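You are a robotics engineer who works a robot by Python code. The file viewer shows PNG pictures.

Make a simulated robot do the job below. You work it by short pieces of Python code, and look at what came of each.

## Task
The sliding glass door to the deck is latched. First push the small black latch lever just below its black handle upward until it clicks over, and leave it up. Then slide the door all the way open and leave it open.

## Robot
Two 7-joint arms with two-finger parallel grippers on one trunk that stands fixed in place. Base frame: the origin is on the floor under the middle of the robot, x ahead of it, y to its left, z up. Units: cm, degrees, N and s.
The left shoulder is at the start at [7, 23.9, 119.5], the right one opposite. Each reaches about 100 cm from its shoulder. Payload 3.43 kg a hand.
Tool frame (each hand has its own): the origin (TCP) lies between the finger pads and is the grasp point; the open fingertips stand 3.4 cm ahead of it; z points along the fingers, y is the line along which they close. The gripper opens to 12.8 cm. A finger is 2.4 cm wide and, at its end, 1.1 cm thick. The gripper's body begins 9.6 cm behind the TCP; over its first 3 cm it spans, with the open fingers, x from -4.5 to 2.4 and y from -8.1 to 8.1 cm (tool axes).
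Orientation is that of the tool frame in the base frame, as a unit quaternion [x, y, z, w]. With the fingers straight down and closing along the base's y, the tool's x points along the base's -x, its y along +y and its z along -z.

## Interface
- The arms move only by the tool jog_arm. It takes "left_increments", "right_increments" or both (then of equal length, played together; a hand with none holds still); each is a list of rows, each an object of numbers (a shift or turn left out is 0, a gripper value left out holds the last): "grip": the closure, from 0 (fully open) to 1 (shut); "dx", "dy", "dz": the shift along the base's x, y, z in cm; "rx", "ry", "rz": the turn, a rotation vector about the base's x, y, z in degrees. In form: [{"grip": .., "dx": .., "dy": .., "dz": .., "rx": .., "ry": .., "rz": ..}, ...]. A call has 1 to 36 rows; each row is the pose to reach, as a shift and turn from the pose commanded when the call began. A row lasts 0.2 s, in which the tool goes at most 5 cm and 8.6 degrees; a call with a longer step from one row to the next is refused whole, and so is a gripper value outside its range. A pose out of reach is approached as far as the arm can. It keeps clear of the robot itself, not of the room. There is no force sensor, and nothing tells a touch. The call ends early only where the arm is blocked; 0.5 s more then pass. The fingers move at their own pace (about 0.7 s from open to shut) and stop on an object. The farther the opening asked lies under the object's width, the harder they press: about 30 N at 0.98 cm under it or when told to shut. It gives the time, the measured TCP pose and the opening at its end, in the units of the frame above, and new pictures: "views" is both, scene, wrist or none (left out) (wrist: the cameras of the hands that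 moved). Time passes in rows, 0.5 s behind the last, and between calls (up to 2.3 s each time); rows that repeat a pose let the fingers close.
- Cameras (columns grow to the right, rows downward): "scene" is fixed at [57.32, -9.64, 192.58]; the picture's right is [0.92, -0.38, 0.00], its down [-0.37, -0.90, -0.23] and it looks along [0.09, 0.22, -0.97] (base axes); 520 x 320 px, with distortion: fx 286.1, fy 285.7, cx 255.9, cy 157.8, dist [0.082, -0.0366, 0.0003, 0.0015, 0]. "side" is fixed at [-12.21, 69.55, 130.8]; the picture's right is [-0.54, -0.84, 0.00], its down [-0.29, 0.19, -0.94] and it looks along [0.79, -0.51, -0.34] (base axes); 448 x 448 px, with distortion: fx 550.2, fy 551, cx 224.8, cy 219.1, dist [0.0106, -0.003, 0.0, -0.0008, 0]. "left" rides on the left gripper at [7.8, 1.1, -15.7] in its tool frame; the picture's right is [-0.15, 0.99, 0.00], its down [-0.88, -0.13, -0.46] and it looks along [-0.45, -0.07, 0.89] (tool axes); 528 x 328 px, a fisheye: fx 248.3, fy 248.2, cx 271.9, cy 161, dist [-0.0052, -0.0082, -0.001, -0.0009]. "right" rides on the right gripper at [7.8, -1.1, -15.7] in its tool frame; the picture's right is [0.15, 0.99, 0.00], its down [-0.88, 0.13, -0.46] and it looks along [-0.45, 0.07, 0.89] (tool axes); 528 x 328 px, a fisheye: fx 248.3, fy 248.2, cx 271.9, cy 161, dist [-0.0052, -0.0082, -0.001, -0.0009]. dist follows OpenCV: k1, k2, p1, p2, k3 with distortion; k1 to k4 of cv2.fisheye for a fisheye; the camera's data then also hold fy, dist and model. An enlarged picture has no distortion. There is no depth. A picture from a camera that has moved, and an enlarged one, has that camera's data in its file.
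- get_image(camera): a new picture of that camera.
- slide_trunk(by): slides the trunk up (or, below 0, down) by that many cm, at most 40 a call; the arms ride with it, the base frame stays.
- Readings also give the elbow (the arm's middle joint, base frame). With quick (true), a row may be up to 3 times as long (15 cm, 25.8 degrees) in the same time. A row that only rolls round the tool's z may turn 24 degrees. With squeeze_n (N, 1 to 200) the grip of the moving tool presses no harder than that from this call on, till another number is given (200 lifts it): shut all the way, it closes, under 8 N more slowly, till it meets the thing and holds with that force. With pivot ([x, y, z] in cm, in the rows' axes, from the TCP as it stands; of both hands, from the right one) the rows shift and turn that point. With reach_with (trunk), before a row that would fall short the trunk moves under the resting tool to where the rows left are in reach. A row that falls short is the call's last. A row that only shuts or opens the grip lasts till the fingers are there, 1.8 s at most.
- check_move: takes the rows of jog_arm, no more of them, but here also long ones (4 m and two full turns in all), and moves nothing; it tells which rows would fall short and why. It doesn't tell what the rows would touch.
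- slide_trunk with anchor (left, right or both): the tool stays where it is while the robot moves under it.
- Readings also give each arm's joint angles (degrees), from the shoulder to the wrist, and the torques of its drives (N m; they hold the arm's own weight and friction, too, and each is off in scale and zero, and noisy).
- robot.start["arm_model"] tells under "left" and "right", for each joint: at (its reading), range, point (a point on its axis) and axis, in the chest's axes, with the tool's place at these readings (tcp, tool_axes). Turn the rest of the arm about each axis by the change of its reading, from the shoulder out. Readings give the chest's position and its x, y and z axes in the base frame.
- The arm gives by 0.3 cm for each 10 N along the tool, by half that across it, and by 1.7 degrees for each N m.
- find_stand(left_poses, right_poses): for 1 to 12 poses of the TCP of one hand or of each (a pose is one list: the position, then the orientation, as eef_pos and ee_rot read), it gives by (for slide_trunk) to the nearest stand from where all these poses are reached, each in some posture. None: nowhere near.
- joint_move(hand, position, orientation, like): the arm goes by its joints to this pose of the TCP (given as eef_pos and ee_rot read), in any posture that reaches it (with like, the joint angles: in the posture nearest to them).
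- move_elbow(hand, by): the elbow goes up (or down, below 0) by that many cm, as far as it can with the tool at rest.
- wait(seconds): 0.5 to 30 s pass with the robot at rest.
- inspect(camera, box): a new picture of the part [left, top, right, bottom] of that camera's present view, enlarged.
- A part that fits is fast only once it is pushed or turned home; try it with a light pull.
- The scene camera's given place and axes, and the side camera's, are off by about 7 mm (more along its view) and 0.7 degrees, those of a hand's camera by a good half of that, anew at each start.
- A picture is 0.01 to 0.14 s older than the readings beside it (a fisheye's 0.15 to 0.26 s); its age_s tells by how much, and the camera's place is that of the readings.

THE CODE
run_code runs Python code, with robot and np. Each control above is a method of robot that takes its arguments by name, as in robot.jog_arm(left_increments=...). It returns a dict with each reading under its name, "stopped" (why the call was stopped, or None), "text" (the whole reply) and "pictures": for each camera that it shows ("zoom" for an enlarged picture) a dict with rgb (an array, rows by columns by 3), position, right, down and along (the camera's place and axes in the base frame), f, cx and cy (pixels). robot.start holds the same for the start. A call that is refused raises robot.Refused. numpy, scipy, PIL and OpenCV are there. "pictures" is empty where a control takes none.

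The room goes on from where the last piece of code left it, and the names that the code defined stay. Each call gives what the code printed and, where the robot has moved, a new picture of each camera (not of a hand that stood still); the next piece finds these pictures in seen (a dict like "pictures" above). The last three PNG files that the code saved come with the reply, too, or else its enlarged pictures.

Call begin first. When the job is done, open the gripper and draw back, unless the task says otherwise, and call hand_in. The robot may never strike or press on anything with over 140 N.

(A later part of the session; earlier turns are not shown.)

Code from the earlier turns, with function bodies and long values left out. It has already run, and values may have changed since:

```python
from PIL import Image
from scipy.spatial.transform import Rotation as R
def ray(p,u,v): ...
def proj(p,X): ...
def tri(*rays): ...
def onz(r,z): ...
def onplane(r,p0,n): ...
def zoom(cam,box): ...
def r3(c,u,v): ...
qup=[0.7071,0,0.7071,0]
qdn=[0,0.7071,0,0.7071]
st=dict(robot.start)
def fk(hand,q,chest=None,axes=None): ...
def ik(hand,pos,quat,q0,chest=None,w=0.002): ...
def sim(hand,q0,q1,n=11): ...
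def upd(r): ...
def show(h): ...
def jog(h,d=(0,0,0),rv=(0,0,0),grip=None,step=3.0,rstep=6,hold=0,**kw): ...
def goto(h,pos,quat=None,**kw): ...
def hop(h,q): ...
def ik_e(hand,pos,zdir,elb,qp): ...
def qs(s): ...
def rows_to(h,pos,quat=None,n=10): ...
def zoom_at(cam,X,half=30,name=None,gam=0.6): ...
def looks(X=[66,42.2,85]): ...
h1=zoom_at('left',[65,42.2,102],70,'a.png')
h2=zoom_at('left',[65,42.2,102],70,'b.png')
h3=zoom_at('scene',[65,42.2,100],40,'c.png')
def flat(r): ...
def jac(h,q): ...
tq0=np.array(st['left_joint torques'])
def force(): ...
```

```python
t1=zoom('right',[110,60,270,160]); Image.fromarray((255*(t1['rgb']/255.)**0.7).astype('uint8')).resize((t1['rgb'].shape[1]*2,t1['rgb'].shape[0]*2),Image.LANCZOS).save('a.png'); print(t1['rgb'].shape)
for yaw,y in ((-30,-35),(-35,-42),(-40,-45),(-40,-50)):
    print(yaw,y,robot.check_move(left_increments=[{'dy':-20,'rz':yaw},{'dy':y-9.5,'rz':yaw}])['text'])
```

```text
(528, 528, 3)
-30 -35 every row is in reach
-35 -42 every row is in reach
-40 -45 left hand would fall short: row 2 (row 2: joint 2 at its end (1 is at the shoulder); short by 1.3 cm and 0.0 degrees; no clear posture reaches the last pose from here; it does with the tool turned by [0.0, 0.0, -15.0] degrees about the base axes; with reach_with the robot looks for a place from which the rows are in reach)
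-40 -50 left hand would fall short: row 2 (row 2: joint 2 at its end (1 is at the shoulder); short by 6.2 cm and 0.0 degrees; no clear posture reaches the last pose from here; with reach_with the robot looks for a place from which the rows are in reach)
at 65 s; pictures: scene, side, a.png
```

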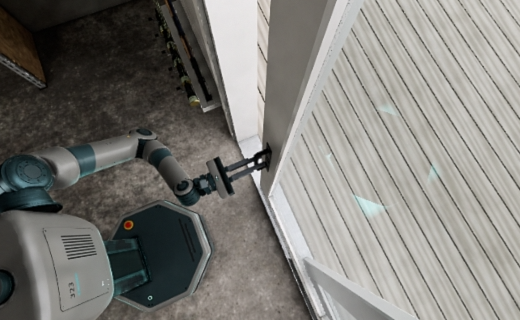

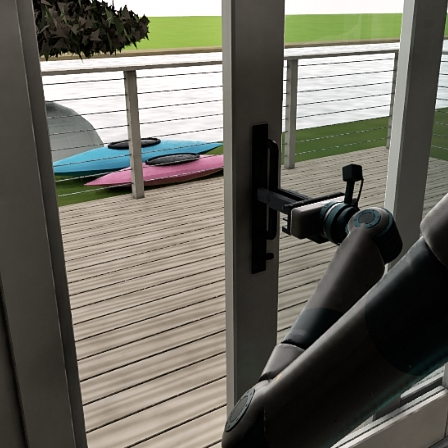

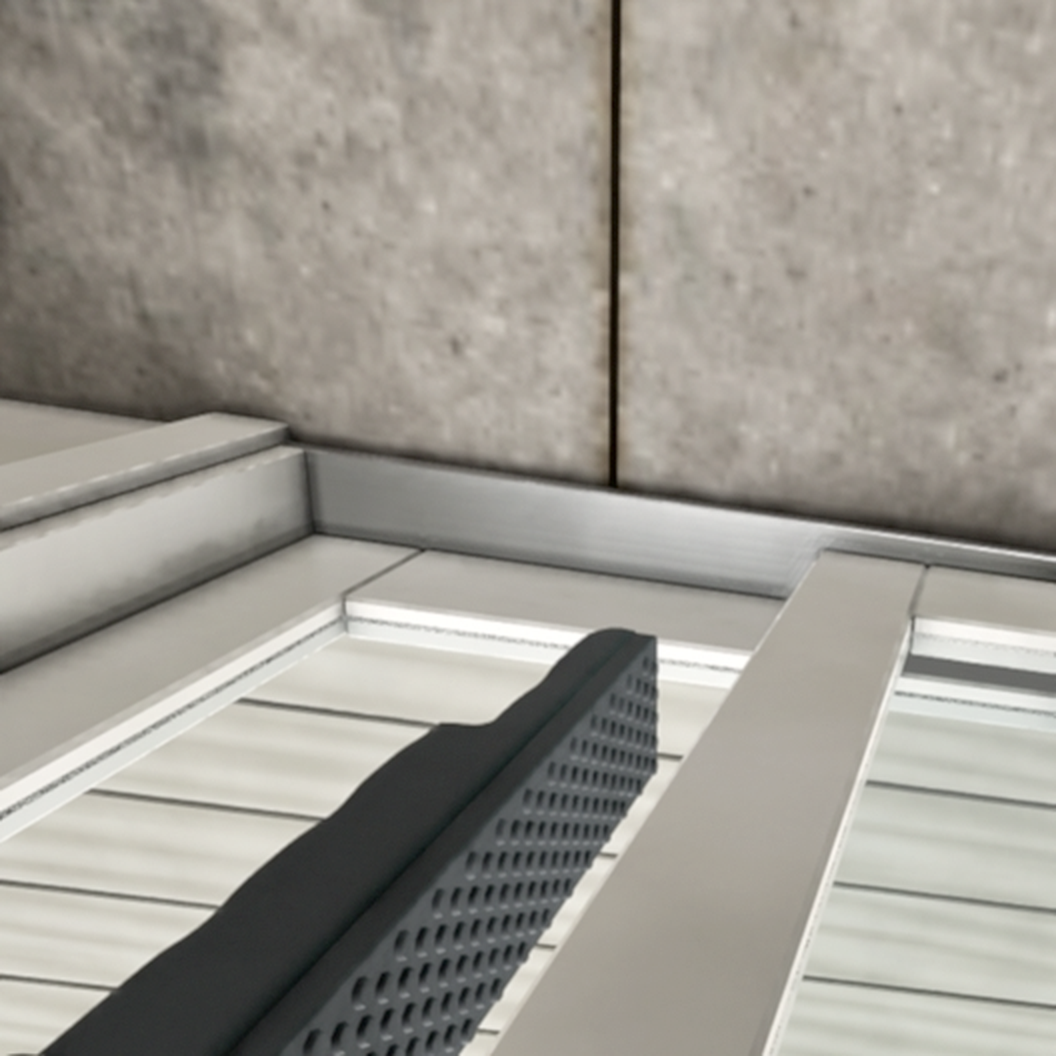

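```python
for uv in [(821,550),(926,566),(304,447),(315,532)]:
    print(uv,onz(ray(t1,uv[0]/2,uv[1]/2),2.5),onplane(ray(t1,uv[0]/2,uv[1]/2),[69.8,0,0],[1,0,0]))
```

```text
(821, 550) [ 70.03 -77.5    2.5 ] [ 69.8  -77.37   3.39]
(926, 566) [ 70.1  -66.43   2.5 ] [ 69.8  -66.35   3.64]
(304, 447) [  67.25 -129.98    2.5 ] [  69.8  -135.68   -8.03]
(315, 532) [  75.88 -129.87    2.5 ] [  69.8  -119.11   22.39]
at 65 s; pictures: none, as the robot has not moved
```

```python
def qyaw(a): return [float(x) for x in (R.from_euler('z',a,degrees=True)*R.from_quat(qup)).as_quat()]
for yaw in (-35,-40,-45):
    for y in (-44,-46,-48):
        print(yaw,y,robot.find_stand(left_poses=[[64.1,-20,99.4]+qyaw(yaw),[64.1,y,99.4]+qyaw(yaw)])['text'])
for yaw,y in ((-45,-44),(-45,-46),(-50,-46)):
    print(yaw,y,robot.check_move(left_increments=[{'dy':-30,'rz':yaw},{'dy':y-9.5,'rz':yaw}])['text'])
```

```text
-35 -44 by: None
-35 -46 by: None
-35 -48 by: None
-40 -44 by: -10.0
-40 -46 by: None
-40 -48 by: None
-45 -44 by: -10.0
-45 -46 by: -10.0
-45 -48 by: None
-45 -44 every row is in reach
-45 -46 left hand would fall short: row 2 (row 2: joint 2 at its end (1 is at the shoulder); short by 1.1 cm and 0.0 degrees; the last pose is in reach with the trunk moved by -10.0 cm; with reach_with the robot looks for a place from which the rows are in reach)
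-50 -46 every row is in reach
at 65 s; pictures: scene, side
```

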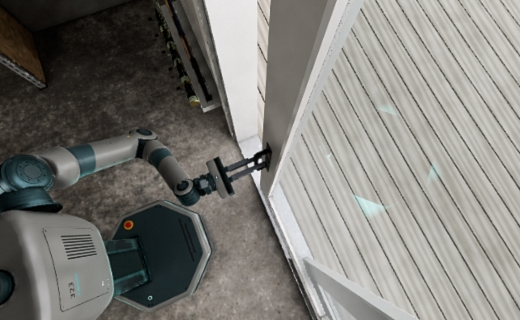

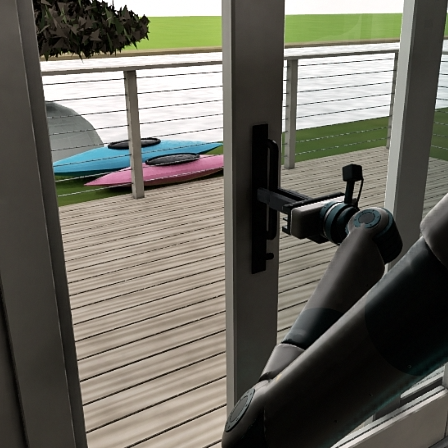

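```python
for i in range(2):
    r=jog('left',(0,-10.5,0),step=1.2); show('left')
    if r['stopped'] or abs(st['left_joint torques'][5])>6: break
jog('left',(0,0.3,0),step=1)
jog('left',(0,0,0),grip=0.5,hold=4); show('left')
yh=st['left_eef_pos'][1]
print(robot.check_move(left_increments=[{'dx':-8},{'dx':-10,'dy':20},{'dx':-12,'dy':45,'dz':-8}])['text'])
```

```text
left pos [64.19, -1.19, 99.54] rot [0.706, 0.005, 0.708, -0.005] w 1.59 q [30.6, 7.8, -58.4, 116.4, 133.5, 77.3, 57.2] tq [14.66, -5.95, 0.57, 7.14, 1.31, -1.89, -0.1] elb [30.35, 27.15, 84.07] stopped None
left pos [64.12, -11.74, 99.43] rot [0.707, 0.005, 0.707, -0.005] w 1.59 q [33.0, -4.7, -62.8, 103.7, 127.8, 78.8, 59.5] tq [14.92, -9.21, 1.08, 8.49, 0.18, -1.72, -0.19] elb [31.49, 17.29, 85.1] stopped None
left pos [64.13, -11.55, 99.46] rot [0.708, 0.002, 0.707, -0.003] w 6.41 q [32.8, -4.4, -62.7, 104.3, 128.3, 78.4, 59.2] tq [14.43, -6.61, 3.12, 7.89, -1.44, -0.55, 0.03] elb [31.03, 17.78, 85.45] stopped None
every row is in reach
at 73 s; pictures: scene, left, side
```

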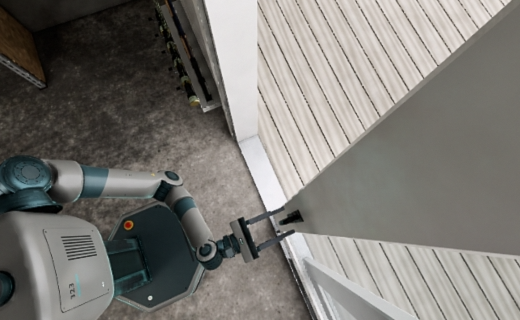

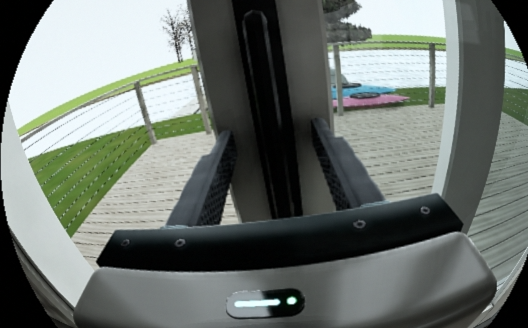

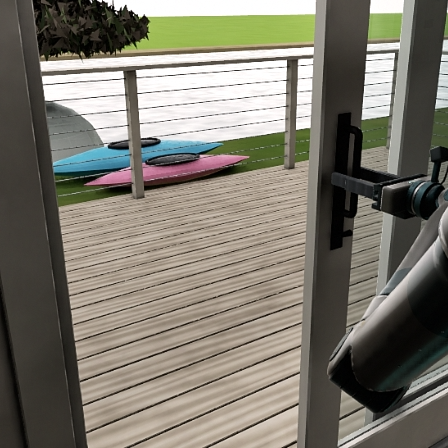

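```python
jog('left',(-8,0,0),step=2); goto('left',[54,10,97],qup); goto('left',[51,36,86],qup); show('left')
qr=np.array(st['right_joint angles'])
for quat,j7 in ((qup,-95),(qdn,85)):
    qR,e=ik('right',np.array([42,-55,88.]),quat,np.array([-20,65,10,125,-110,40,j7],float)); print(qR,e)
    sim('right',qr,qR,7)
```

```text
left pos [51.16, 36.23, 85.92] rot [0.706, 0.0, 0.709, 0.003] w 6.41 q [-0.4, 64.2, -50.6, 125.4, 114.6, 59.0, 112.3] tq [4.68, 11.61, 5.27, 7.09, -1.34, 0.28, -0.03] elb [8.68, 61.3, 99.15] stopped None
[-33.46  21.54  37.99 117.39 -75.29  21.56 -67.48] 0.00044804214198569225
0.0 tip [ 42. -56. 119.] wrist [ 42. -56. 146.] elb [ 13. -65. 130.] cam [ 33. -56. 138.]
0.2 tip [ 53. -43. 116.] wrist [ 49. -45. 143.] elb [ 23. -63. 130.] cam [ 41. -44. 134.]
0.3 tip [ 58. -25. 110.] wrist [ 54. -37. 134.] elb [ 31. -59. 122.] cam [ 46. -33. 126.]
0.5 tip [ 59. -12. 108.] wrist [ 56. -34. 123.] elb [ 34. -55. 108.] cam [ 48. -26. 120.]
0.7 tip [ 61. -12. 107.] wrist [ 52. -38. 109.] elb [ 26. -51.  93.] cam [ 48. -27. 114.]
0.8 tip [ 61. -29.  99.] wrist [ 41. -46.  95.] elb [  9. -47.  83.] cam [ 43. -39. 105.]
1.0 tip [ 45. -55.  88.] wrist [ 18. -55.  88.] elb [-13. -42.  86.] cam [ 26. -55.  97.]
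[-33.44  21.52  38.   117.36 -75.27  21.59 112.47] 0.00044903082507973284
0.0 tip [ 42. -56. 119.] wrist [ 42. -56. 146.] elb [ 13. -65. 130.] cam [ 33. -56. 138.]
0.2 tip [ 53. -43. 116.] wrist [ 49. -45. 143.] elb [ 23. -63. 130.] cam [ 42. -40. 134.]
0.3 tip [ 58. -25. 110.] wrist [ 54. -37. 134.] elb [ 31. -59. 122.] cam [ 51. -26. 130.]
0.5 tip [ 59. -12. 108.] wrist [ 56. -34. 123.] elb [ 34. -55. 108.] cam [ 59. -23. 126.]
0.7 tip [ 61. -12. 107.] wrist [ 52. -38. 109.] elb [ 26. -51.  93.] cam [ 63. -33. 113.]
0.8 tip [ 61. -29.  99.] wrist [ 41. -46.  95.] elb [  9. -47.  83.] cam [ 52. -46.  91.]
1.0 tip [ 45. -55.  88.] wrist [ 18. -55.  88.] elb [-13. -42.  86.] cam [ 26. -55.  79.]
at 79 s; pictures: scene, left, side
```

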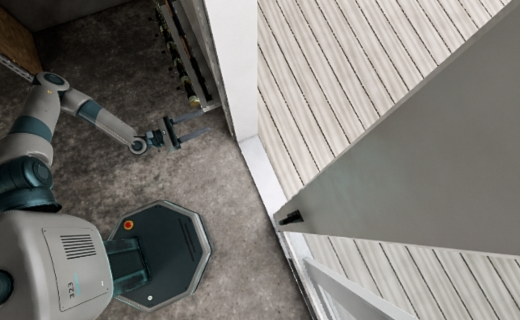

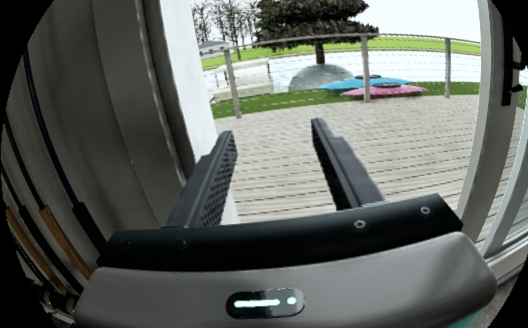

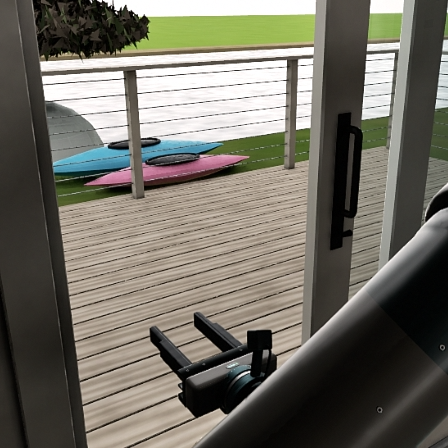

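```python
def rows_via(h,wps):
    p0=np.array(st[h+'_eef_pos']); R0=R.from_quat(st[h+'_ee_rot'])
    return [dict(zip(['dx','dy','dz','rx','ry','rz'],map(float,np.r_[np.array(p)-p0,np.degrees((Rq*R0.inv()).as_rotvec())]))) for p,Rq in wps]
Rd=R.from_quat([0,1,0,0]); Z=lambda a:R.from_euler('z',a,degrees=True); Y=lambda a:R.from_euler('y',a,degrees=True); X=lambda a:R.from_euler('x',a,degrees=True)
for mid in ([42,-50,85],[40,-35,80],[35,-60,85]):
  for sg in (-1,1):
    wps=[(mid,Rd),(mid,Z(sg*90)*Rd),(mid,Z(sg*179)*Rd),([47,-42,83],Y(-45)*Z(180)*Rd),([52,-38,88],R.from_quat(qup)),([55,-12,99],R.from_quat(qup)),([64,-12,99],R.from_quat(qup)),([64,-46,99],R.from_quat(qup))]
    print(mid,sg,robot.check_move(right_increments=rows_via('right',wps))['text'])
```

```text
[42, -50, 85] -1 right hand would fall short: row 4, 5 (row 4: joint 3, 5, 7 at its end (1 is at the shoulder); short by 2.0 cm and 79.0 degrees; another posture of the arm reaches the last pose; with reach_with the robot looks for a place from which the rows are in reach)
[42, -50, 85] 1 right hand would fall short: row 2, 3, 4, 5 (row 2: joint 3, 7 at its end (1 is at the shoulder); short by 0.0 cm and 60.0 degrees; another posture of the arm reaches the last pose; with reach_with the robot looks for a place from which the rows are in reach)
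[40, -35, 80] -1 right hand would fall short: row 4, 5 (row 4: joint 3, 5, 7 at its end (1 is at the shoulder); short by 2.3 cm and 72.0 degrees; another posture of the arm reaches the last pose; with reach_with the robot looks for a place from which the rows are in reach)
[40, -35, 80] 1 right hand would fall short: row 2, 3, 4, 5 (row 2: joint 3, 7 at its end (1 is at the shoulder); short by 0.1 cm and 20.0 degrees; another posture of the arm reaches the last pose; with reach_with the robot looks for a place from which the rows are in reach)
[35, -60, 85] -1 right hand would fall short: row 4, 5 (row 4: joint 3, 5, 7 at its end (1 is at the shoulder); short by 5.0 cm and 83.0 degrees; another posture of the arm reaches the last pose; with reach_with the robot looks for a place from which the rows are in reach)
[35, -60, 85] 1 right hand would fall short: row 2, 3, 4, 5, 6, 7, 8 (row 2: joint 7 at its end (1 is at the shoulder); short by 0.0 cm and 79.0 degrees; another posture of the arm reaches the last pose; with reach_with the robot looks for a place from which the rows are in reach)
at 79 s; pictures: scene, side
```

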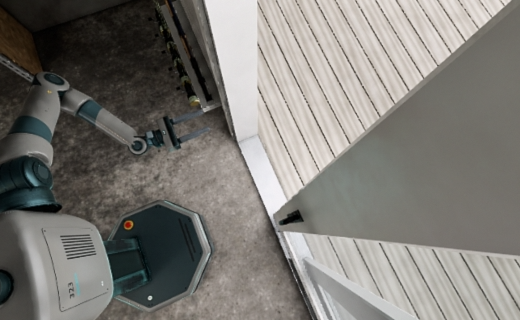

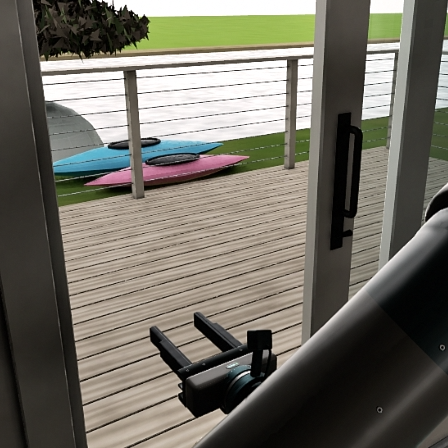

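```python
Ru=R.from_quat(qup)
cands={
'a':[([48,-15,119],Rd),([48,-10,85],Rd),([48,-10,85],Z(-90)*Rd),([48,-10,85],Z(-179)*Rd),([50,-15,85],Y(-45)*Z(180)*Rd),([52,-20,88],Ru)],
'b':[([48,-15,119],Rd),([48,-5,100],Rd),([50,-5,100],X(45)*Rd),([52,0,100],X(90)*Rd),([53,-10,98],Z(-45)*X(90)*Rd),([53,-20,90],Z(-90)*X(90)*Rd),([53,-20,90],Ru)],
'c':[([48,-15,119],Rd),([48,-10,85],Rd),([50,-15,85],Y(-45)*Rd),([52,-20,88],Y(-90)*Rd),([52,-20,88],X(-90)*Y(-90)*Rd),([52,-20,88],X(-179)*Y(-90)*Rd)],
'd':[([48,-15,119],Rd),([48,-10,85],Rd),([50,-15,85],Y(-45)*Rd),([52,-20,88],Y(-90)*Rd),([52,-20,88],X(90)*Y(-90)*Rd),([52,-20,88],X(179)*Y(-90)*Rd)],
}
for k,w in cands.items():
    wps=w+[([55,-12,99],Ru),([64,-12,99],Ru),([64,-46,99],Ru)]
    print(k,robot.check_move(right_increments=rows_via('right',wps))['text'])
```

```text
a right hand would fall short: row 5, 6 (row 5: joint 3, 7 at its end (1 is at the shoulder); short by 0.7 cm and 35.0 degrees; another posture of the arm reaches the last pose; with reach_with the robot looks for a place from which the rows are in reach)
b every row is in reach
c right hand would fall short: row 4, 5, 6, 7, 8, 9 (row 4: joint 3, 5 at its end (1 is at the shoulder); short by 5.7 cm and 42.0 degrees; another posture of the arm reaches the last pose; with reach_with the robot looks for a place from which the rows are in reach)
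d right hand would fall short: row 4, 5, 6, 7, 8, 9 (row 4: joint 3, 5 at its end (1 is at the shoulder); short by 5.7 cm and 42.0 degrees; another posture of the arm reaches the last pose; with reach_with the robot looks for a place from which the rows are in reach)
at 79 s; pictures: scene, side
```

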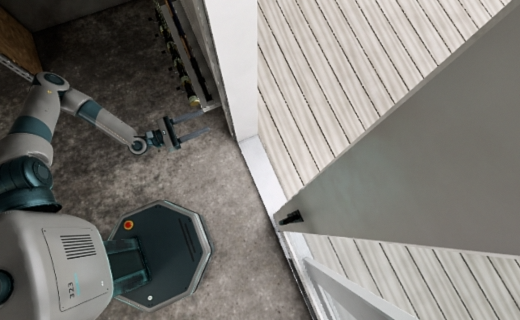

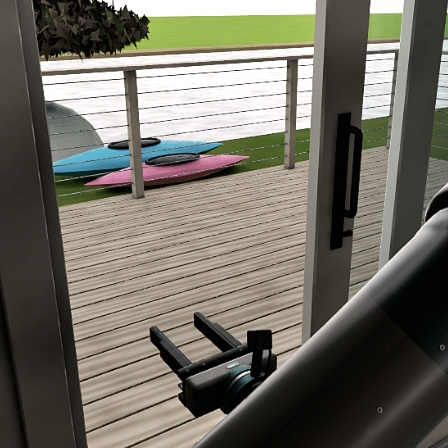

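```python
for p,Rq in cands['b'][:4]:
    r=goto('right',p,Rq.as_quat(),grip=0.55); show('right')
    if r['stopped'] or np.linalg.norm(np.array(st['right_eef_pos'])-p)>1.5: print(r['text']); break
```

```text
right pos [47.79, -14.69, 119.02] rot [0.0, 1.0, 0.0, -0.002] w 5.72 q [136.6, 33.9, -113.4, 115.0, -53.4, 80.6, -110.1] tq [17.42, -3.35, 6.59, -4.4, -0.15, 0.05, 0.01] elb [33.66, -45.38, 146.44] stopped None
right pos [47.94, -4.9, 99.66] rot [0.001, 1.0, -0.003, 0.002] w 5.72 q [120.6, 18.0, -120.8, 119.5, -72.2, 59.9, -91.1] tq [22.11, 0.3, 6.44, -2.61, -0.01, 0.11, 0.01] elb [43.62, -34.38, 139.82] stopped None
right pos [50.22, -5.09, 100.2] rot [0.001, 0.923, 0.384, -0.001] w 5.72 q [102.3, 45.9, -110.9, 123.1, -70.2, 32.5, -116.7] tq [20.09, -1.13, 8.34, 0.49, 0.21, -0.69, -0.01] elb [38.5, -52.58, 125.67] stopped None
right pos [51.95, 0.03, 100.25] rot [0.001, 0.707, 0.707, 0.001] w 5.72 q [46.1, 43.2, -62.1, 112.2, -41.2, 31.1, -167.3] tq [18.84, 6.34, 7.9, 5.48, 0.54, -0.15, 0.03] elb [31.87, -51.39, 98.0] stopped None
at 89 s; pictures: scene, right, side
```

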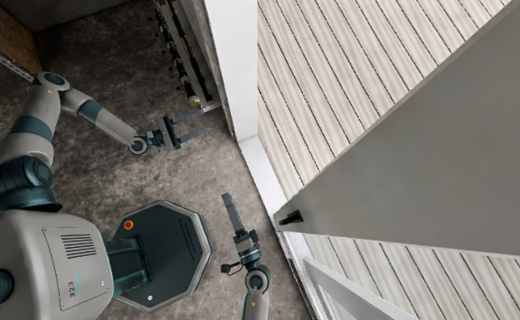

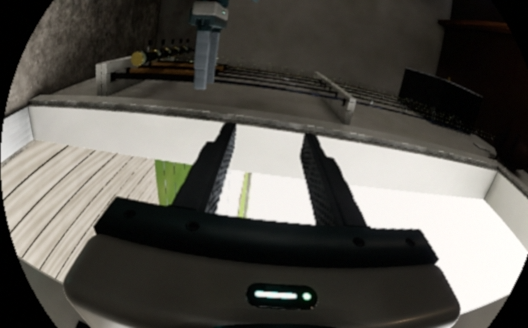

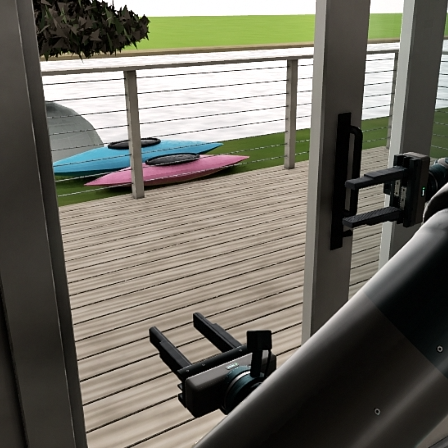

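```python
wps=[([53,-10,98],Z(-45)*Y(45)*X(90)*Rd),([54,-16,95],Ru),([56,yh,99.5],Ru)]
print((Z(-90)*Y(90)*X(90)*Rd).as_quat())
t=robot.check_move(right_increments=rows_via('right',wps+[([64,-12,99],Ru),([64,-46,99],Ru)]))['text']; print(t)
if t.startswith('every'):
  for p,Rq in wps:
    r=goto('right',p,Rq.as_quat(),step=2.5); show('right')
    if r['stopped'] or np.linalg.norm(np.array(st['right_eef_pos'])-p)>1.5: print(r['text']); break
```

```text
[ 0.71  0.    0.71 -0.  ]
every row is in reach
right pos [52.9, -10.05, 97.63] rot [0.501, 0.502, 0.705, 0.001] w 5.72 q [33.7, 56.2, -66.3, 134.5, -34.1, -26.2, -139.6] tq [11.36, 10.93, 5.83, 7.31, -0.53, 0.17, -0.01] elb [22.49, -57.93, 99.13] stopped None
right pos [53.89, -15.96, 95.35] rot [0.706, -0.003, 0.708, 0.001] w 5.72 q [9.4, 30.5, -48.4, 137.7, -47.9, -68.0, -118.8] tq [8.09, 5.24, 3.04, 8.41, -1.19, 0.58, -0.08] elb [15.24, -43.73, 82.85] stopped None
right pos [55.88, -11.63, 99.42] rot [0.707, 0.0, 0.707, 0.0] w 5.72 q [16.8, 22.7, -50.0, 137.8, -43.5, -74.2, -127.7] tq [11.47, 2.55, 3.24, 7.68, -0.86, 0.89, 0.0] elb [20.75, -38.2, 81.77] stopped None
at 95 s; pictures: scene, right, left, side
```

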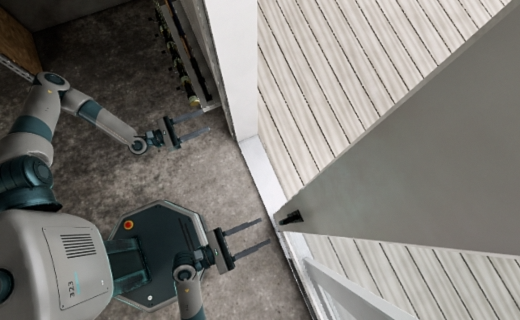

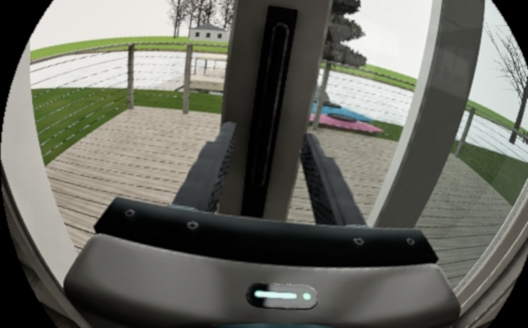

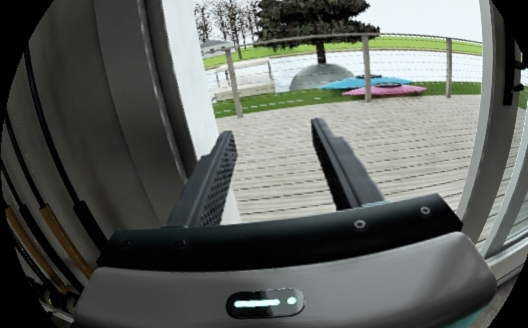

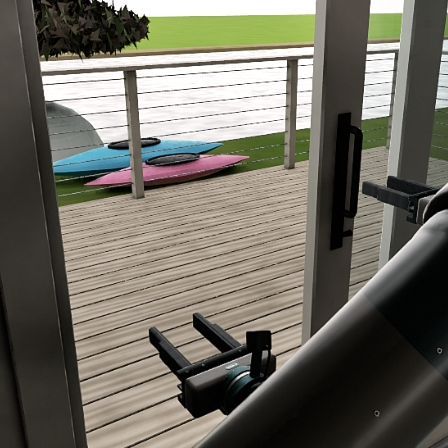

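```python
print(onplane(ray(seen['right'],273,100),[65,0,0],[1,0,0]))
goto('right',[64.1,yh-0.1,99.5],qup,step=1.5,hold=1); show('right')
jog('right',(0,0,0),grip=1,hold=5); show('right')
assert 1.2<st['right_width']<2.0
for i in range(2):
    r=jog('right',(0,-8,0),step=1.0); show('right')
    if r['stopped'] or abs(st['right_joint torques'][5])>5: break
```

```text
[ 65.   -11.35 101.65]
right pos [64.24, -11.68, 99.46] rot [0.707, 0.0, 0.707, 0.002] w 5.72 q [24.2, 22.0, -46.7, 126.6, -36.9, -68.5, -124.7] tq [15.02, 1.9, 4.51, 7.91, -0.83, 0.82, -0.05] elb [25.67, -37.98, 83.72] stopped None
right pos [64.2, -11.7, 99.48] rot [0.708, 0.001, 0.707, 0.0] w 1.58 q [24.3, 22.0, -46.7, 126.7, -36.9, -68.7, -124.8] tq [14.89, 1.65, 3.19, 8.05, -0.73, 1.2, -0.08] elb [25.67, -37.98, 83.72] stopped None
right pos [64.29, -19.37, 99.36] rot [0.708, 0.004, 0.707, -0.004] w 1.58 q [21.9, 33.1, -41.5, 129.7, -30.4, -63.3, -120.4] tq [15.14, 9.59, 8.61, 6.21, -2.97, -1.36, -0.06] elb [23.17, -45.66, 86.43] stopped None
right pos [64.24, -27.4, 99.39] rot [0.708, 0.004, 0.706, -0.005] w 1.58 q [18.1, 44.2, -35.4, 129.7, -26.3, -55.8, -113.7] tq [13.34, 14.65, 9.86, 4.92, -2.27, -1.39, -0.04] elb [19.36, -52.55, 90.46] stopped None
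at 103 s; pictures: scene, right, side
```

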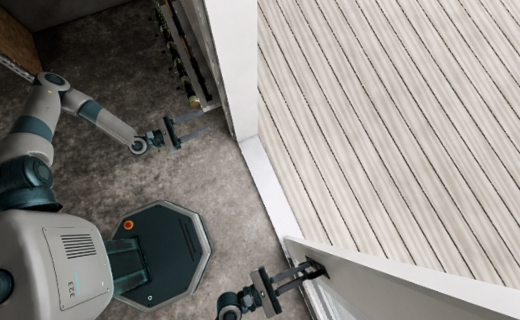

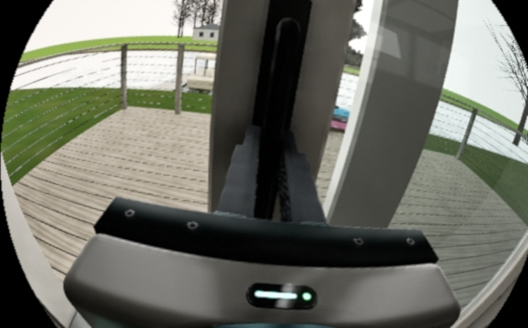

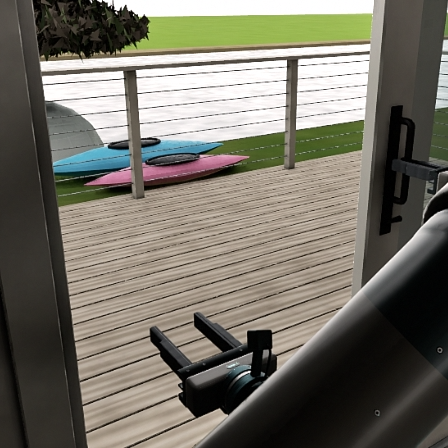

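```python
tqr=np.array(st['right_joint torques']); y0=st['right_eef_pos'][1]; cmd=y0
for i in range(30):
    r=jog('right',(0,-0.6,0),step=0.3); cmd-=0.6
    tq=np.array(st['right_joint torques']); y=st['right_eef_pos'][1]
    F=np.linalg.lstsq(jac('right',st['right_joint angles']),tq-tqr,rcond=None)[0]
    yaw=np.degrees((R.from_quat(st['right_ee_rot'])*Ru.inv()).as_rotvec())[2]
    print(round(cmd,2),st['right_eef_pos'],'lag',round(y-cmd,2),'yaw',round(yaw,2),'dF',F,'tq56',tq[4:6],'w',st['right_width'])
    if r['stopped'] or F[1]<-14 or y-cmd>0.7: break
```

```text
-28.0 [64.24, -27.4, 99.39] lag 0.6 yaw 0.65 dF [ 0.78 -8.79 -1.96] tq56 [-2.45 -3.3 ] w 1.58
-28.6 [64.29, -28.08, 99.49] lag 0.52 yaw 0.81 dF [ 2.46 -5.93 -2.46] tq56 [-2.19 -2.88] w 1.58
-29.2 [64.34, -28.63, 99.41] lag 0.57 yaw 0.97 dF [-0.9  -8.98 -2.11] tq56 [-2.35 -3.23] w 1.58
-29.8 [64.25, -29.09, 99.48] lag 0.71 yaw 1.13 dF [ 0.79 -8.06 -2.42] tq56 [-2.5 -3.3] w 1.58
at 107 s; pictures: scene, right, side
```

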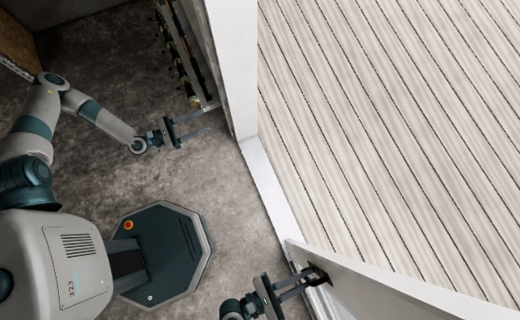

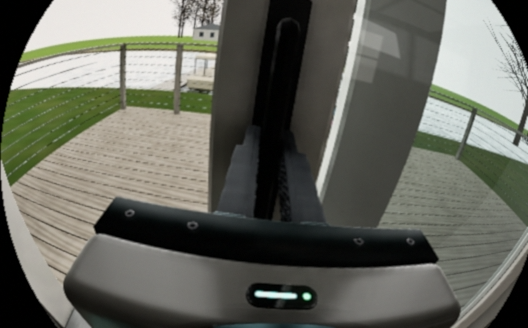

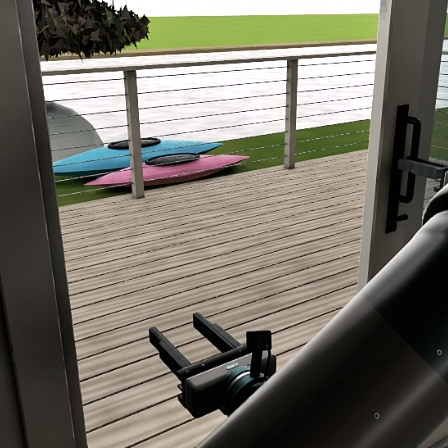

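```python
for i in range(28):
    r=jog('right',(0,-0.6,0),step=0.3); cmd-=0.6
    tq=np.array(st['right_joint torques']); y=st['right_eef_pos'][1]
    F=np.linalg.lstsq(jac('right',st['right_joint angles']),tq-tqr,rcond=None)[0]
    yaw=np.degrees((R.from_quat(st['right_ee_rot'])*Ru.inv()).as_rotvec())[2]
    print(round(cmd,2),st['right_eef_pos'],'lag',round(y-cmd,2),'yaw',round(yaw,2),'dF',F,'tq56',tq[4:6],'w',st['right_width'])
    if r['stopped'] or F[1]<-22 or y-cmd>1.3: break
```

```text
-30.4 [64.25, -29.96, 99.48] lag 0.44 yaw 0.97 dF [ 1.2  -8.83 -1.77] tq56 [-2.58 -3.05] w 1.58
-31.0 [64.29, -30.54, 99.41] lag 0.46 yaw 0.81 dF [-1.6  -9.94 -2.02] tq56 [-2.42 -3.18] w 1.58
-31.6 [64.14, -31.04, 99.52] lag 0.56 yaw 1.05 dF [ 1.3  -9.78 -2.54] tq56 [-2.02 -3.37] w 1.58
-32.2 [64.15, -31.65, 99.43] lag 0.55 yaw 0.97 dF [  0.31 -10.23  -2.24] tq56 [-2.23 -3.04] w 1.58
-32.8 [64.24, -32.42, 99.46] lag 0.38 yaw 1.05 dF [ -1.51 -11.39  -1.85] tq56 [-2.05 -3.25] w 1.58
-33.4 [64.2, -32.7, 99.46] lag 0.7 yaw 0.89 dF [ -2.62 -12.87  -1.36] tq56 [-1.69 -3.37] w 1.58
-34.0 [64.18, -33.45, 99.48] lag 0.55 yaw 0.97 dF [ -3.7  -12.21  -2.81] tq56 [-2.11 -3.28] w 1.58
-34.6 [64.26, -33.48, 99.48] lag 1.12 yaw 1.3 dF [ -4.76 -20.43  -2.14] tq56 [-1.95 -4.93] w 1.58
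-35.2 [64.26, -33.49, 99.48] lag 1.71 yaw 1.7 dF [ -6.55 -36.7   -1.59] tq56 [-3.   -8.59] w 1.58
at 115 s; pictures: scene, right, left, side
```

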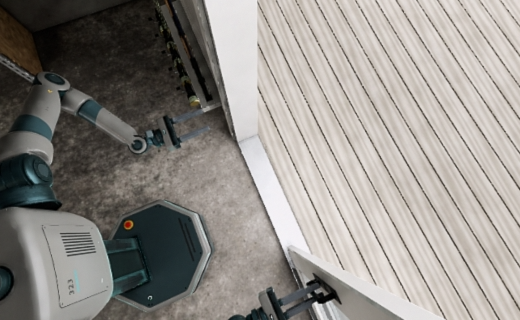

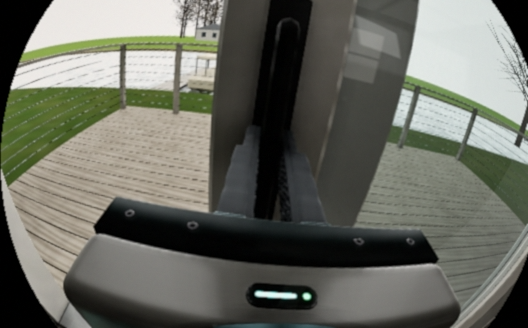

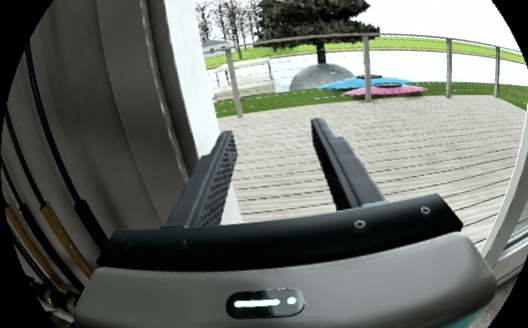

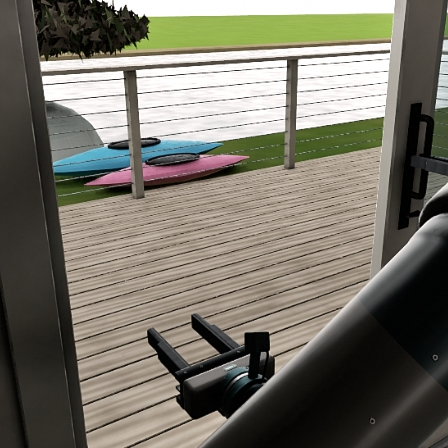

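```python
jog('right',(0,1.35,0),step=0.4); show('right')
jog('right',(0,0,0),grip=0.5,hold=4); show('right')
jog('right',(-9,0,0),step=1.5); show('right')
Rl=Z(-55)*Y(25)*Ru
t=robot.check_move(right_increments=rows_via('right',[([52,-62,92],Rl)]))['text']; print(t)
if t.startswith('every'):
    goto('right',[52,-62,92],Rl.as_quat()); show('right')
```

```text
right pos [64.25, -33.47, 99.48] rot [0.708, 0.005, 0.706, -0.005] w 1.58 q [14.0, 52.5, -30.2, 127.7, -24.8, -48.6, -106.9] tq [11.82, 17.59, 9.54, 2.84, -1.36, -1.99, -0.05] elb [16.18, -57.03, 94.22] stopped None
right pos [64.44, -34.04, 99.5] rot [0.707, 0.0, 0.707, 0.001] w 6.41 q [13.8, 52.5, -29.9, 127.5, -25.3, -49.1, -106.9] tq [11.53, 14.35, 6.01, 6.75, -0.89, 0.42, -0.02] elb [16.4, -57.05, 94.04] stopped None
right pos [55.44, -34.03, 99.44] rot [0.707, 0.001, 0.707, 0.001] w 6.41 q [-1.2, 57.5, -24.4, 140.0, -32.2, -53.9, -102.7] tq [6.69, 15.43, 5.69, 6.81, -1.13, 0.24, -0.05] elb [9.54, -59.4, 95.71] stopped None
every row is in reach
right pos [51.95, -62.0, 91.99] rot [0.748, -0.391, 0.475, 0.251] w 6.41 q [0.0, 59.3, -8.4, 124.2, -5.3, -93.4, -100.1] tq [8.61, 19.12, 6.87, 5.51, -1.24, 0.24, -0.09] elb [10.28, -60.6, 97.45] stopped None
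at 123 s; pictures: scene, right, left, side
```

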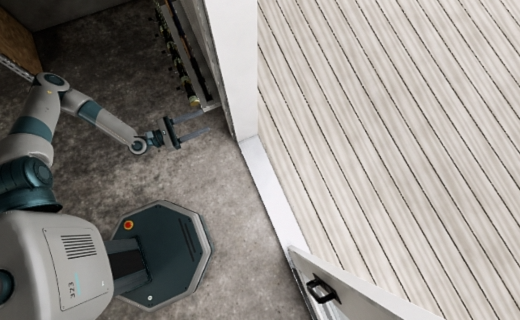

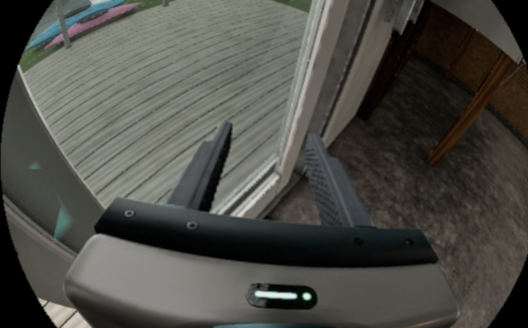

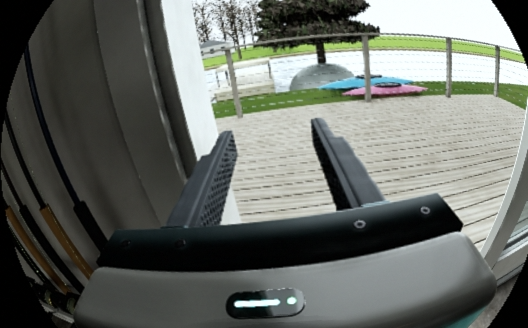

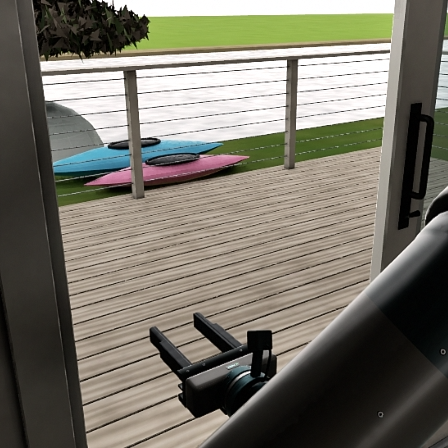

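```python
b1=zoom_at('right',[70,-125,5],45,'a.png')
Rl=Z(-50)*Y(-55)*Ru
t=robot.check_move(right_increments=rows_via('right',[([46,-66,125],Rl)]))['text']; print(t)
if t.startswith('every'):
    goto('right',[46,-66,125],Rl.as_quat()); show('right')
    b2=zoom_at('right',[70,-125,205],50,'b.png')
```

```text
every row is in reach
right pos [46.11, -65.99, 125.03] rot [0.274, -0.122, 0.866, 0.4] w 6.41 q [-30.2, 76.1, 17.4, 117.4, -74.1, -84.7, -72.1] tq [4.89, 20.09, 7.86, 2.54, -0.78, -0.05, -0.02] elb [4.86, -65.82, 109.89] stopped None
at 127 s; pictures: scene, right, left, side, a.png, b.png
```

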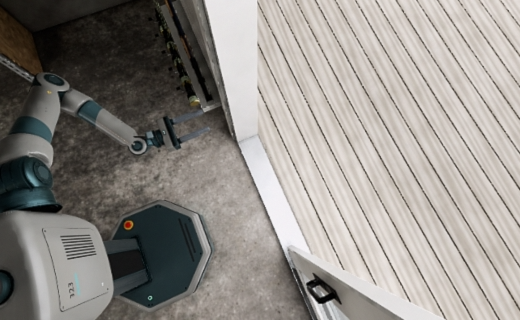

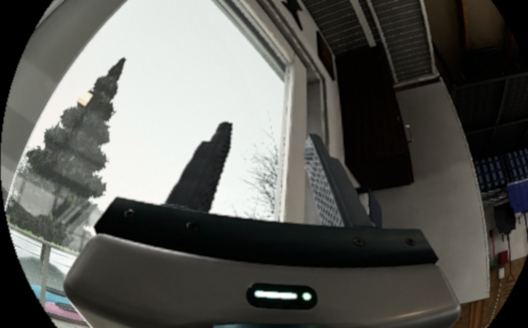

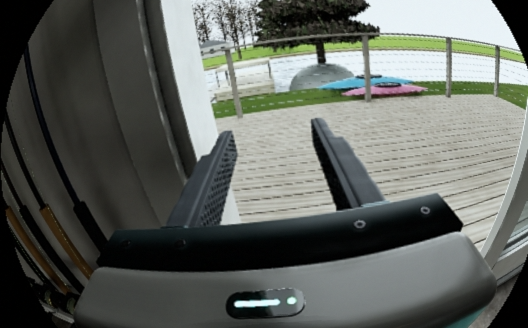

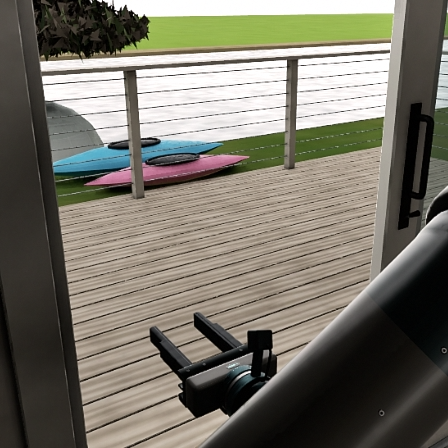

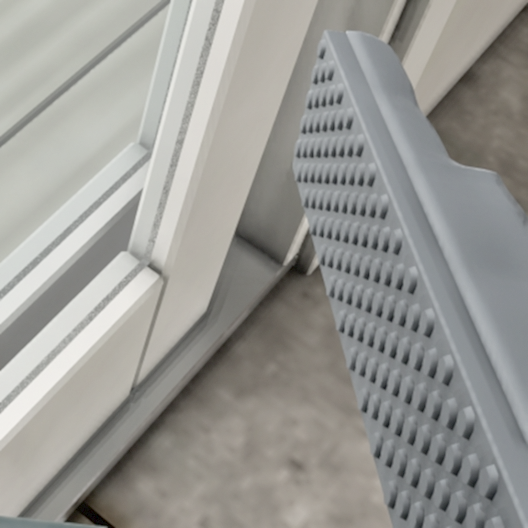

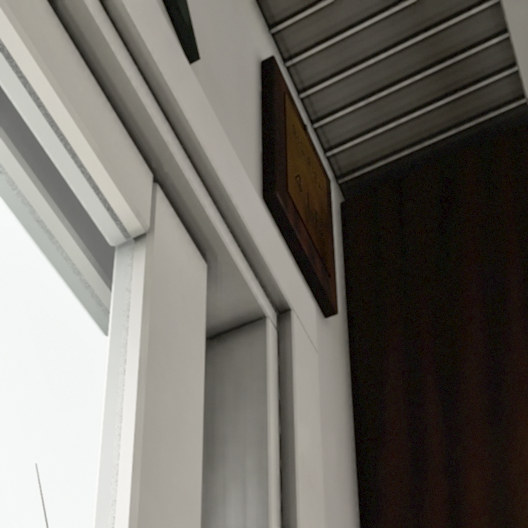

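```python
wps=[([55,-36,99.5],Ru),([56,-33.6,99.5],Ru)]
t=robot.check_move(right_increments=rows_via('right',wps+[([64.2,-33.6,99.5],Ru)]))['text']; print(t)
assert t.startswith('every')
for p,Rq in wps: goto('right',p,Rq.as_quat(),step=2.5); show('right')
g=robot.get_image(camera='right')['pictures']['right']
goto('right',[64.25,-33.55,99.5],qup,step=1.5,hold=1); show('right')
```

```text
every row is in reach
right pos [54.78, -35.99, 99.56] rot [0.707, -0.001, 0.707, 0.003] w 6.41 q [-0.8, 64.4, -27.8, 139.6, -35.9, -55.2, -93.3] tq [6.89, 17.44, 6.09, 6.03, -1.15, 0.13, 0.07] elb [9.63, -62.06, 100.08] stopped None
right pos [56.23, -33.69, 99.48] rot [0.707, 0.001, 0.707, 0.001] w 6.41 q [4.3, 60.0, -31.1, 139.0, -33.6, -56.2, -98.8] tq [7.55, 16.1, 5.62, 6.6, -0.96, 0.35, 0.0] elb [11.27, -60.01, 97.22] stopped None
right pos [64.11, -33.33, 99.43] rot [0.706, -0.001, 0.708, -0.002] w 6.41 q [16.2, 54.3, -34.3, 128.0, -27.4, -51.0, -102.8] tq [11.67, 14.38, 6.59, 6.14, -0.89, 0.43, 0.0] elb [16.87, -57.76, 95.35] stopped None
at 133 s; pictures: scene, right, left, side
```

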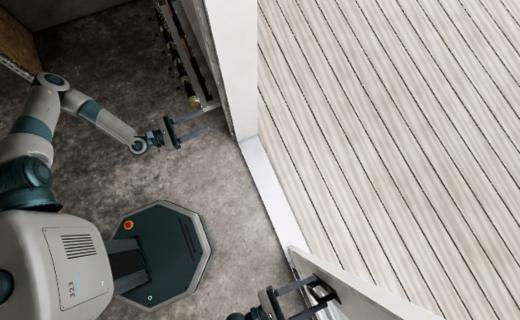

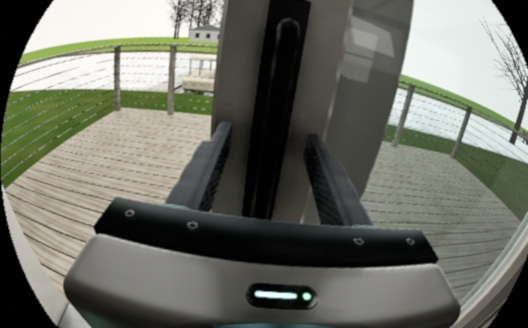

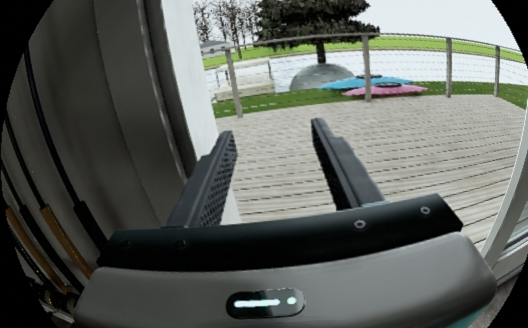

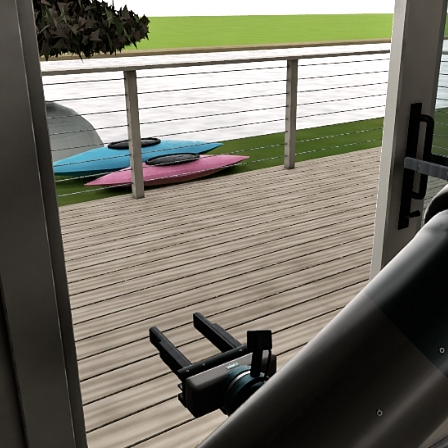

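```python
jog('right',(0,-0.3,0),grip=1,hold=5); show('right')
tqr=np.array(st['right_joint torques']); cmd=-33.65; n=0
for i in range(7):
    r=jog('right',(0,-0.4,0),step=0.2); cmd-=0.4
    tq=np.array(st['right_joint torques']); y=st['right_eef_pos'][1]
    F=np.linalg.lstsq(jac('right',st['right_joint angles']),tq-tqr,rcond=None)[0]
    print(round(cmd,2),st['right_eef_pos'],'lag',round(y-cmd,2),'F',F,'tq56',tq[4:6],'w',st['right_width'],r['stopped'])
    if r['stopped'] or F[1]<-55 or st['right_width']>1.9: break
lag=st['right_eef_pos'][1]-cmd
if not r['stopped']: jog('right',(0,max(0,lag-0.35),0),step=0.4)
show('right')
```

```text
right pos [64.06, -33.36, 99.44] rot [0.706, 0.002, 0.708, -0.003] w 1.59 q [16.0, 54.7, -34.2, 128.0, -27.2, -50.7, -102.7] tq [12.43, 16.31, 8.98, 5.11, -1.79, -0.63, 0.18] elb [16.96, -57.67, 95.35] stopped None
-34.05 [64.06, -33.36, 99.44] lag 0.69 F [-0.91 -8.14 -2.61] tq56 [-1.54 -2.35] w 1.59 None
-34.45 [64.06, -33.37, 99.44] lag 1.08 F [ -1.84 -14.79  -2.63] tq56 [-1.73 -3.98] w 1.59 None
-34.85 [64.06, -33.37, 99.44] lag 1.48 F [ -1.56 -23.78  -2.5 ] tq56 [-1.97 -6.16] w 1.59 None
-35.25 [64.12, -33.48, 99.42] lag 1.77 F [ -8.12 -35.97  -2.6 ] tq56 [-2.48 -8.69] w 1.59 None
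-35.65 [64.13, -33.48, 99.42] lag 2.17 F [ -6.86 -45.72  -2.51] tq56 [ -2.57 -11.09] w 1.59 None
-36.05 [64.13, -33.49, 99.42] lag 2.56 F [ -9.51 -54.22  -1.86] tq56 [ -2.81 -12.8 ] w 1.6 None
-36.45 [64.0, -33.84, 99.4] lag 2.61 F [-14.28 -60.52  -2.61] tq56 [ -2.77 -14.21] w 2.19 None
right pos [63.9, -33.52, 99.45] rot [0.707, 0.007, 0.707, -0.008] w 1.55 q [16.0, 55.3, -34.2, 127.8, -26.9, -49.5, -102.2] tq [11.44, 20.13, 11.02, 0.75, -1.82, -3.38, 0.2] elb [16.76, -58.08, 95.72] stopped None
at 141 s; pictures: scene, right, left, side
```

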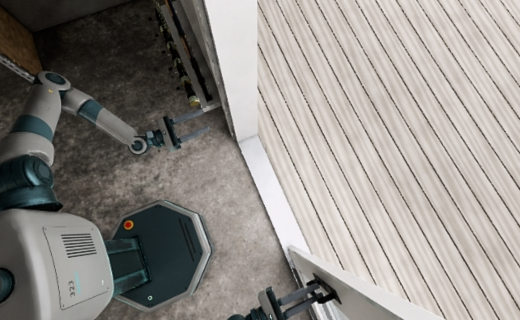

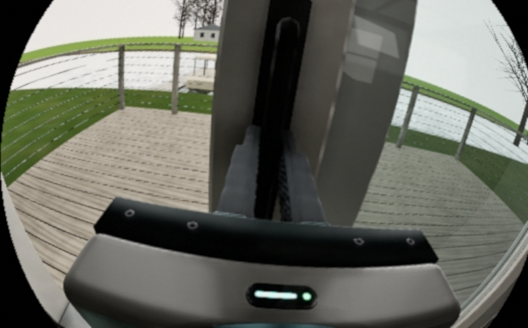

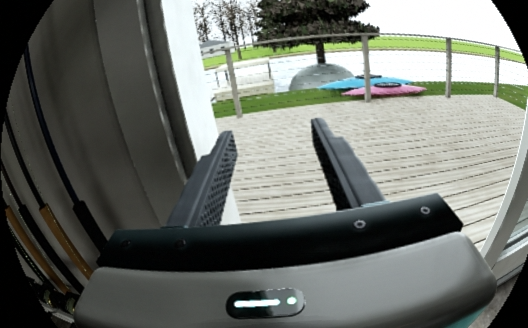

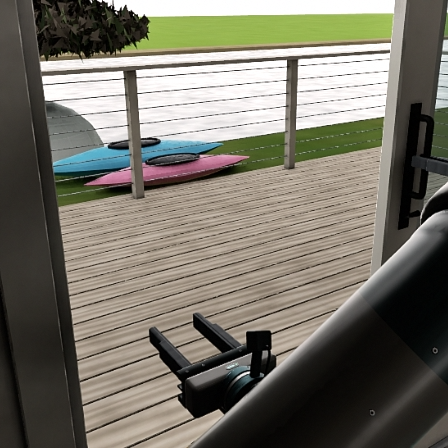

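```python
jog('right',(0,0.3,0),step=0.3)
jog('right',(0,0,0),grip=0.4,hold=4); show('right')
jog('right',(-9,0,0),step=1.5)
goto('right',[50,-42,90],qup,grip=0,step=2); show('right')
jog('left',(-2,0,0),grip=0,hold=3)
upd(robot.wait(seconds=3))
f1=zoom_at('side',[66,-33.5,93],45,'a.png'); f2=zoom_at('right',[66,-33.5,92],60,'b.png')
```

```text
right pos [63.99, -34.04, 99.32] rot [0.707, 0.001, 0.707, -0.001] w 7.74 q [16.0, 55.3, -34.0, 128.0, -27.0, -50.7, -102.5] tq [11.89, 14.11, 6.79, 6.1, -0.94, 0.31, -0.02] elb [16.7, -58.23, 95.64] stopped None
right pos [50.18, -42.1, 90.13] rot [0.707, -0.003, 0.708, -0.003] w 12.8 q [-23.0, 67.3, -21.0, 128.6, -63.3, -48.5, -65.6] tq [2.8, 18.18, 5.85, 6.29, -0.87, -0.46, -0.03] elb [3.02, -63.01, 102.71] stopped None
at 151 s; pictures: scene, right, left, side, a.png, b.png
```

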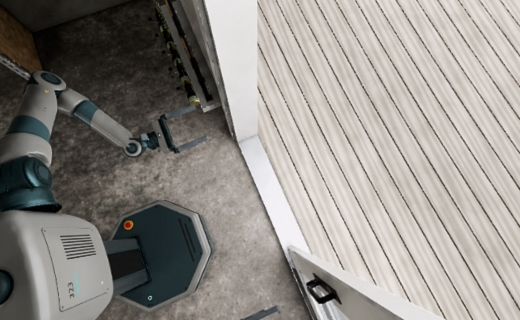

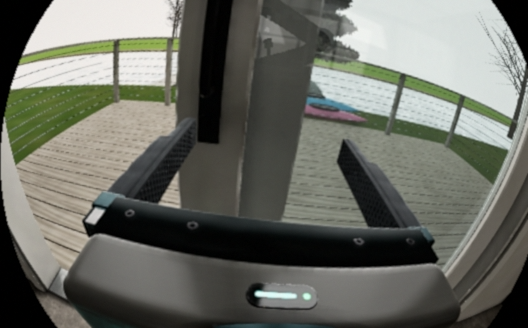

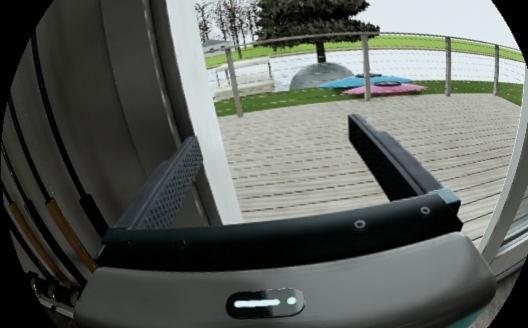

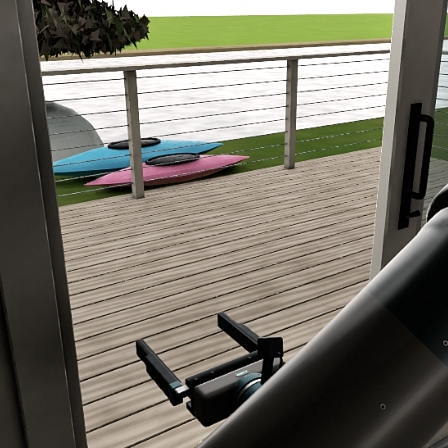

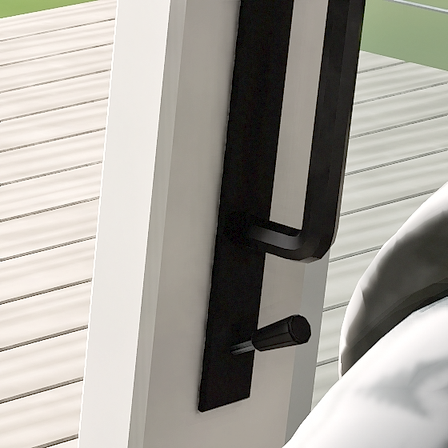

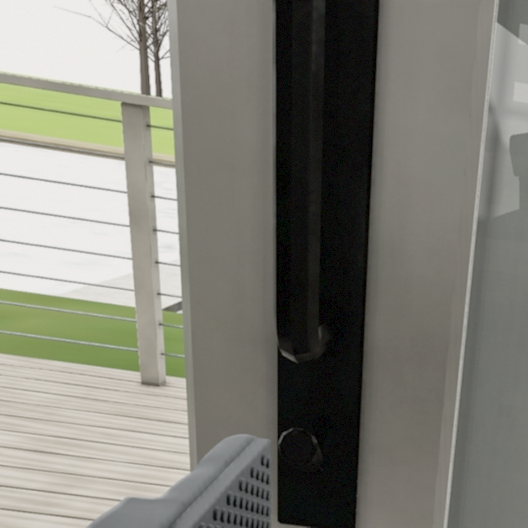

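Request:
hand_in()

```text
Handed in.
```

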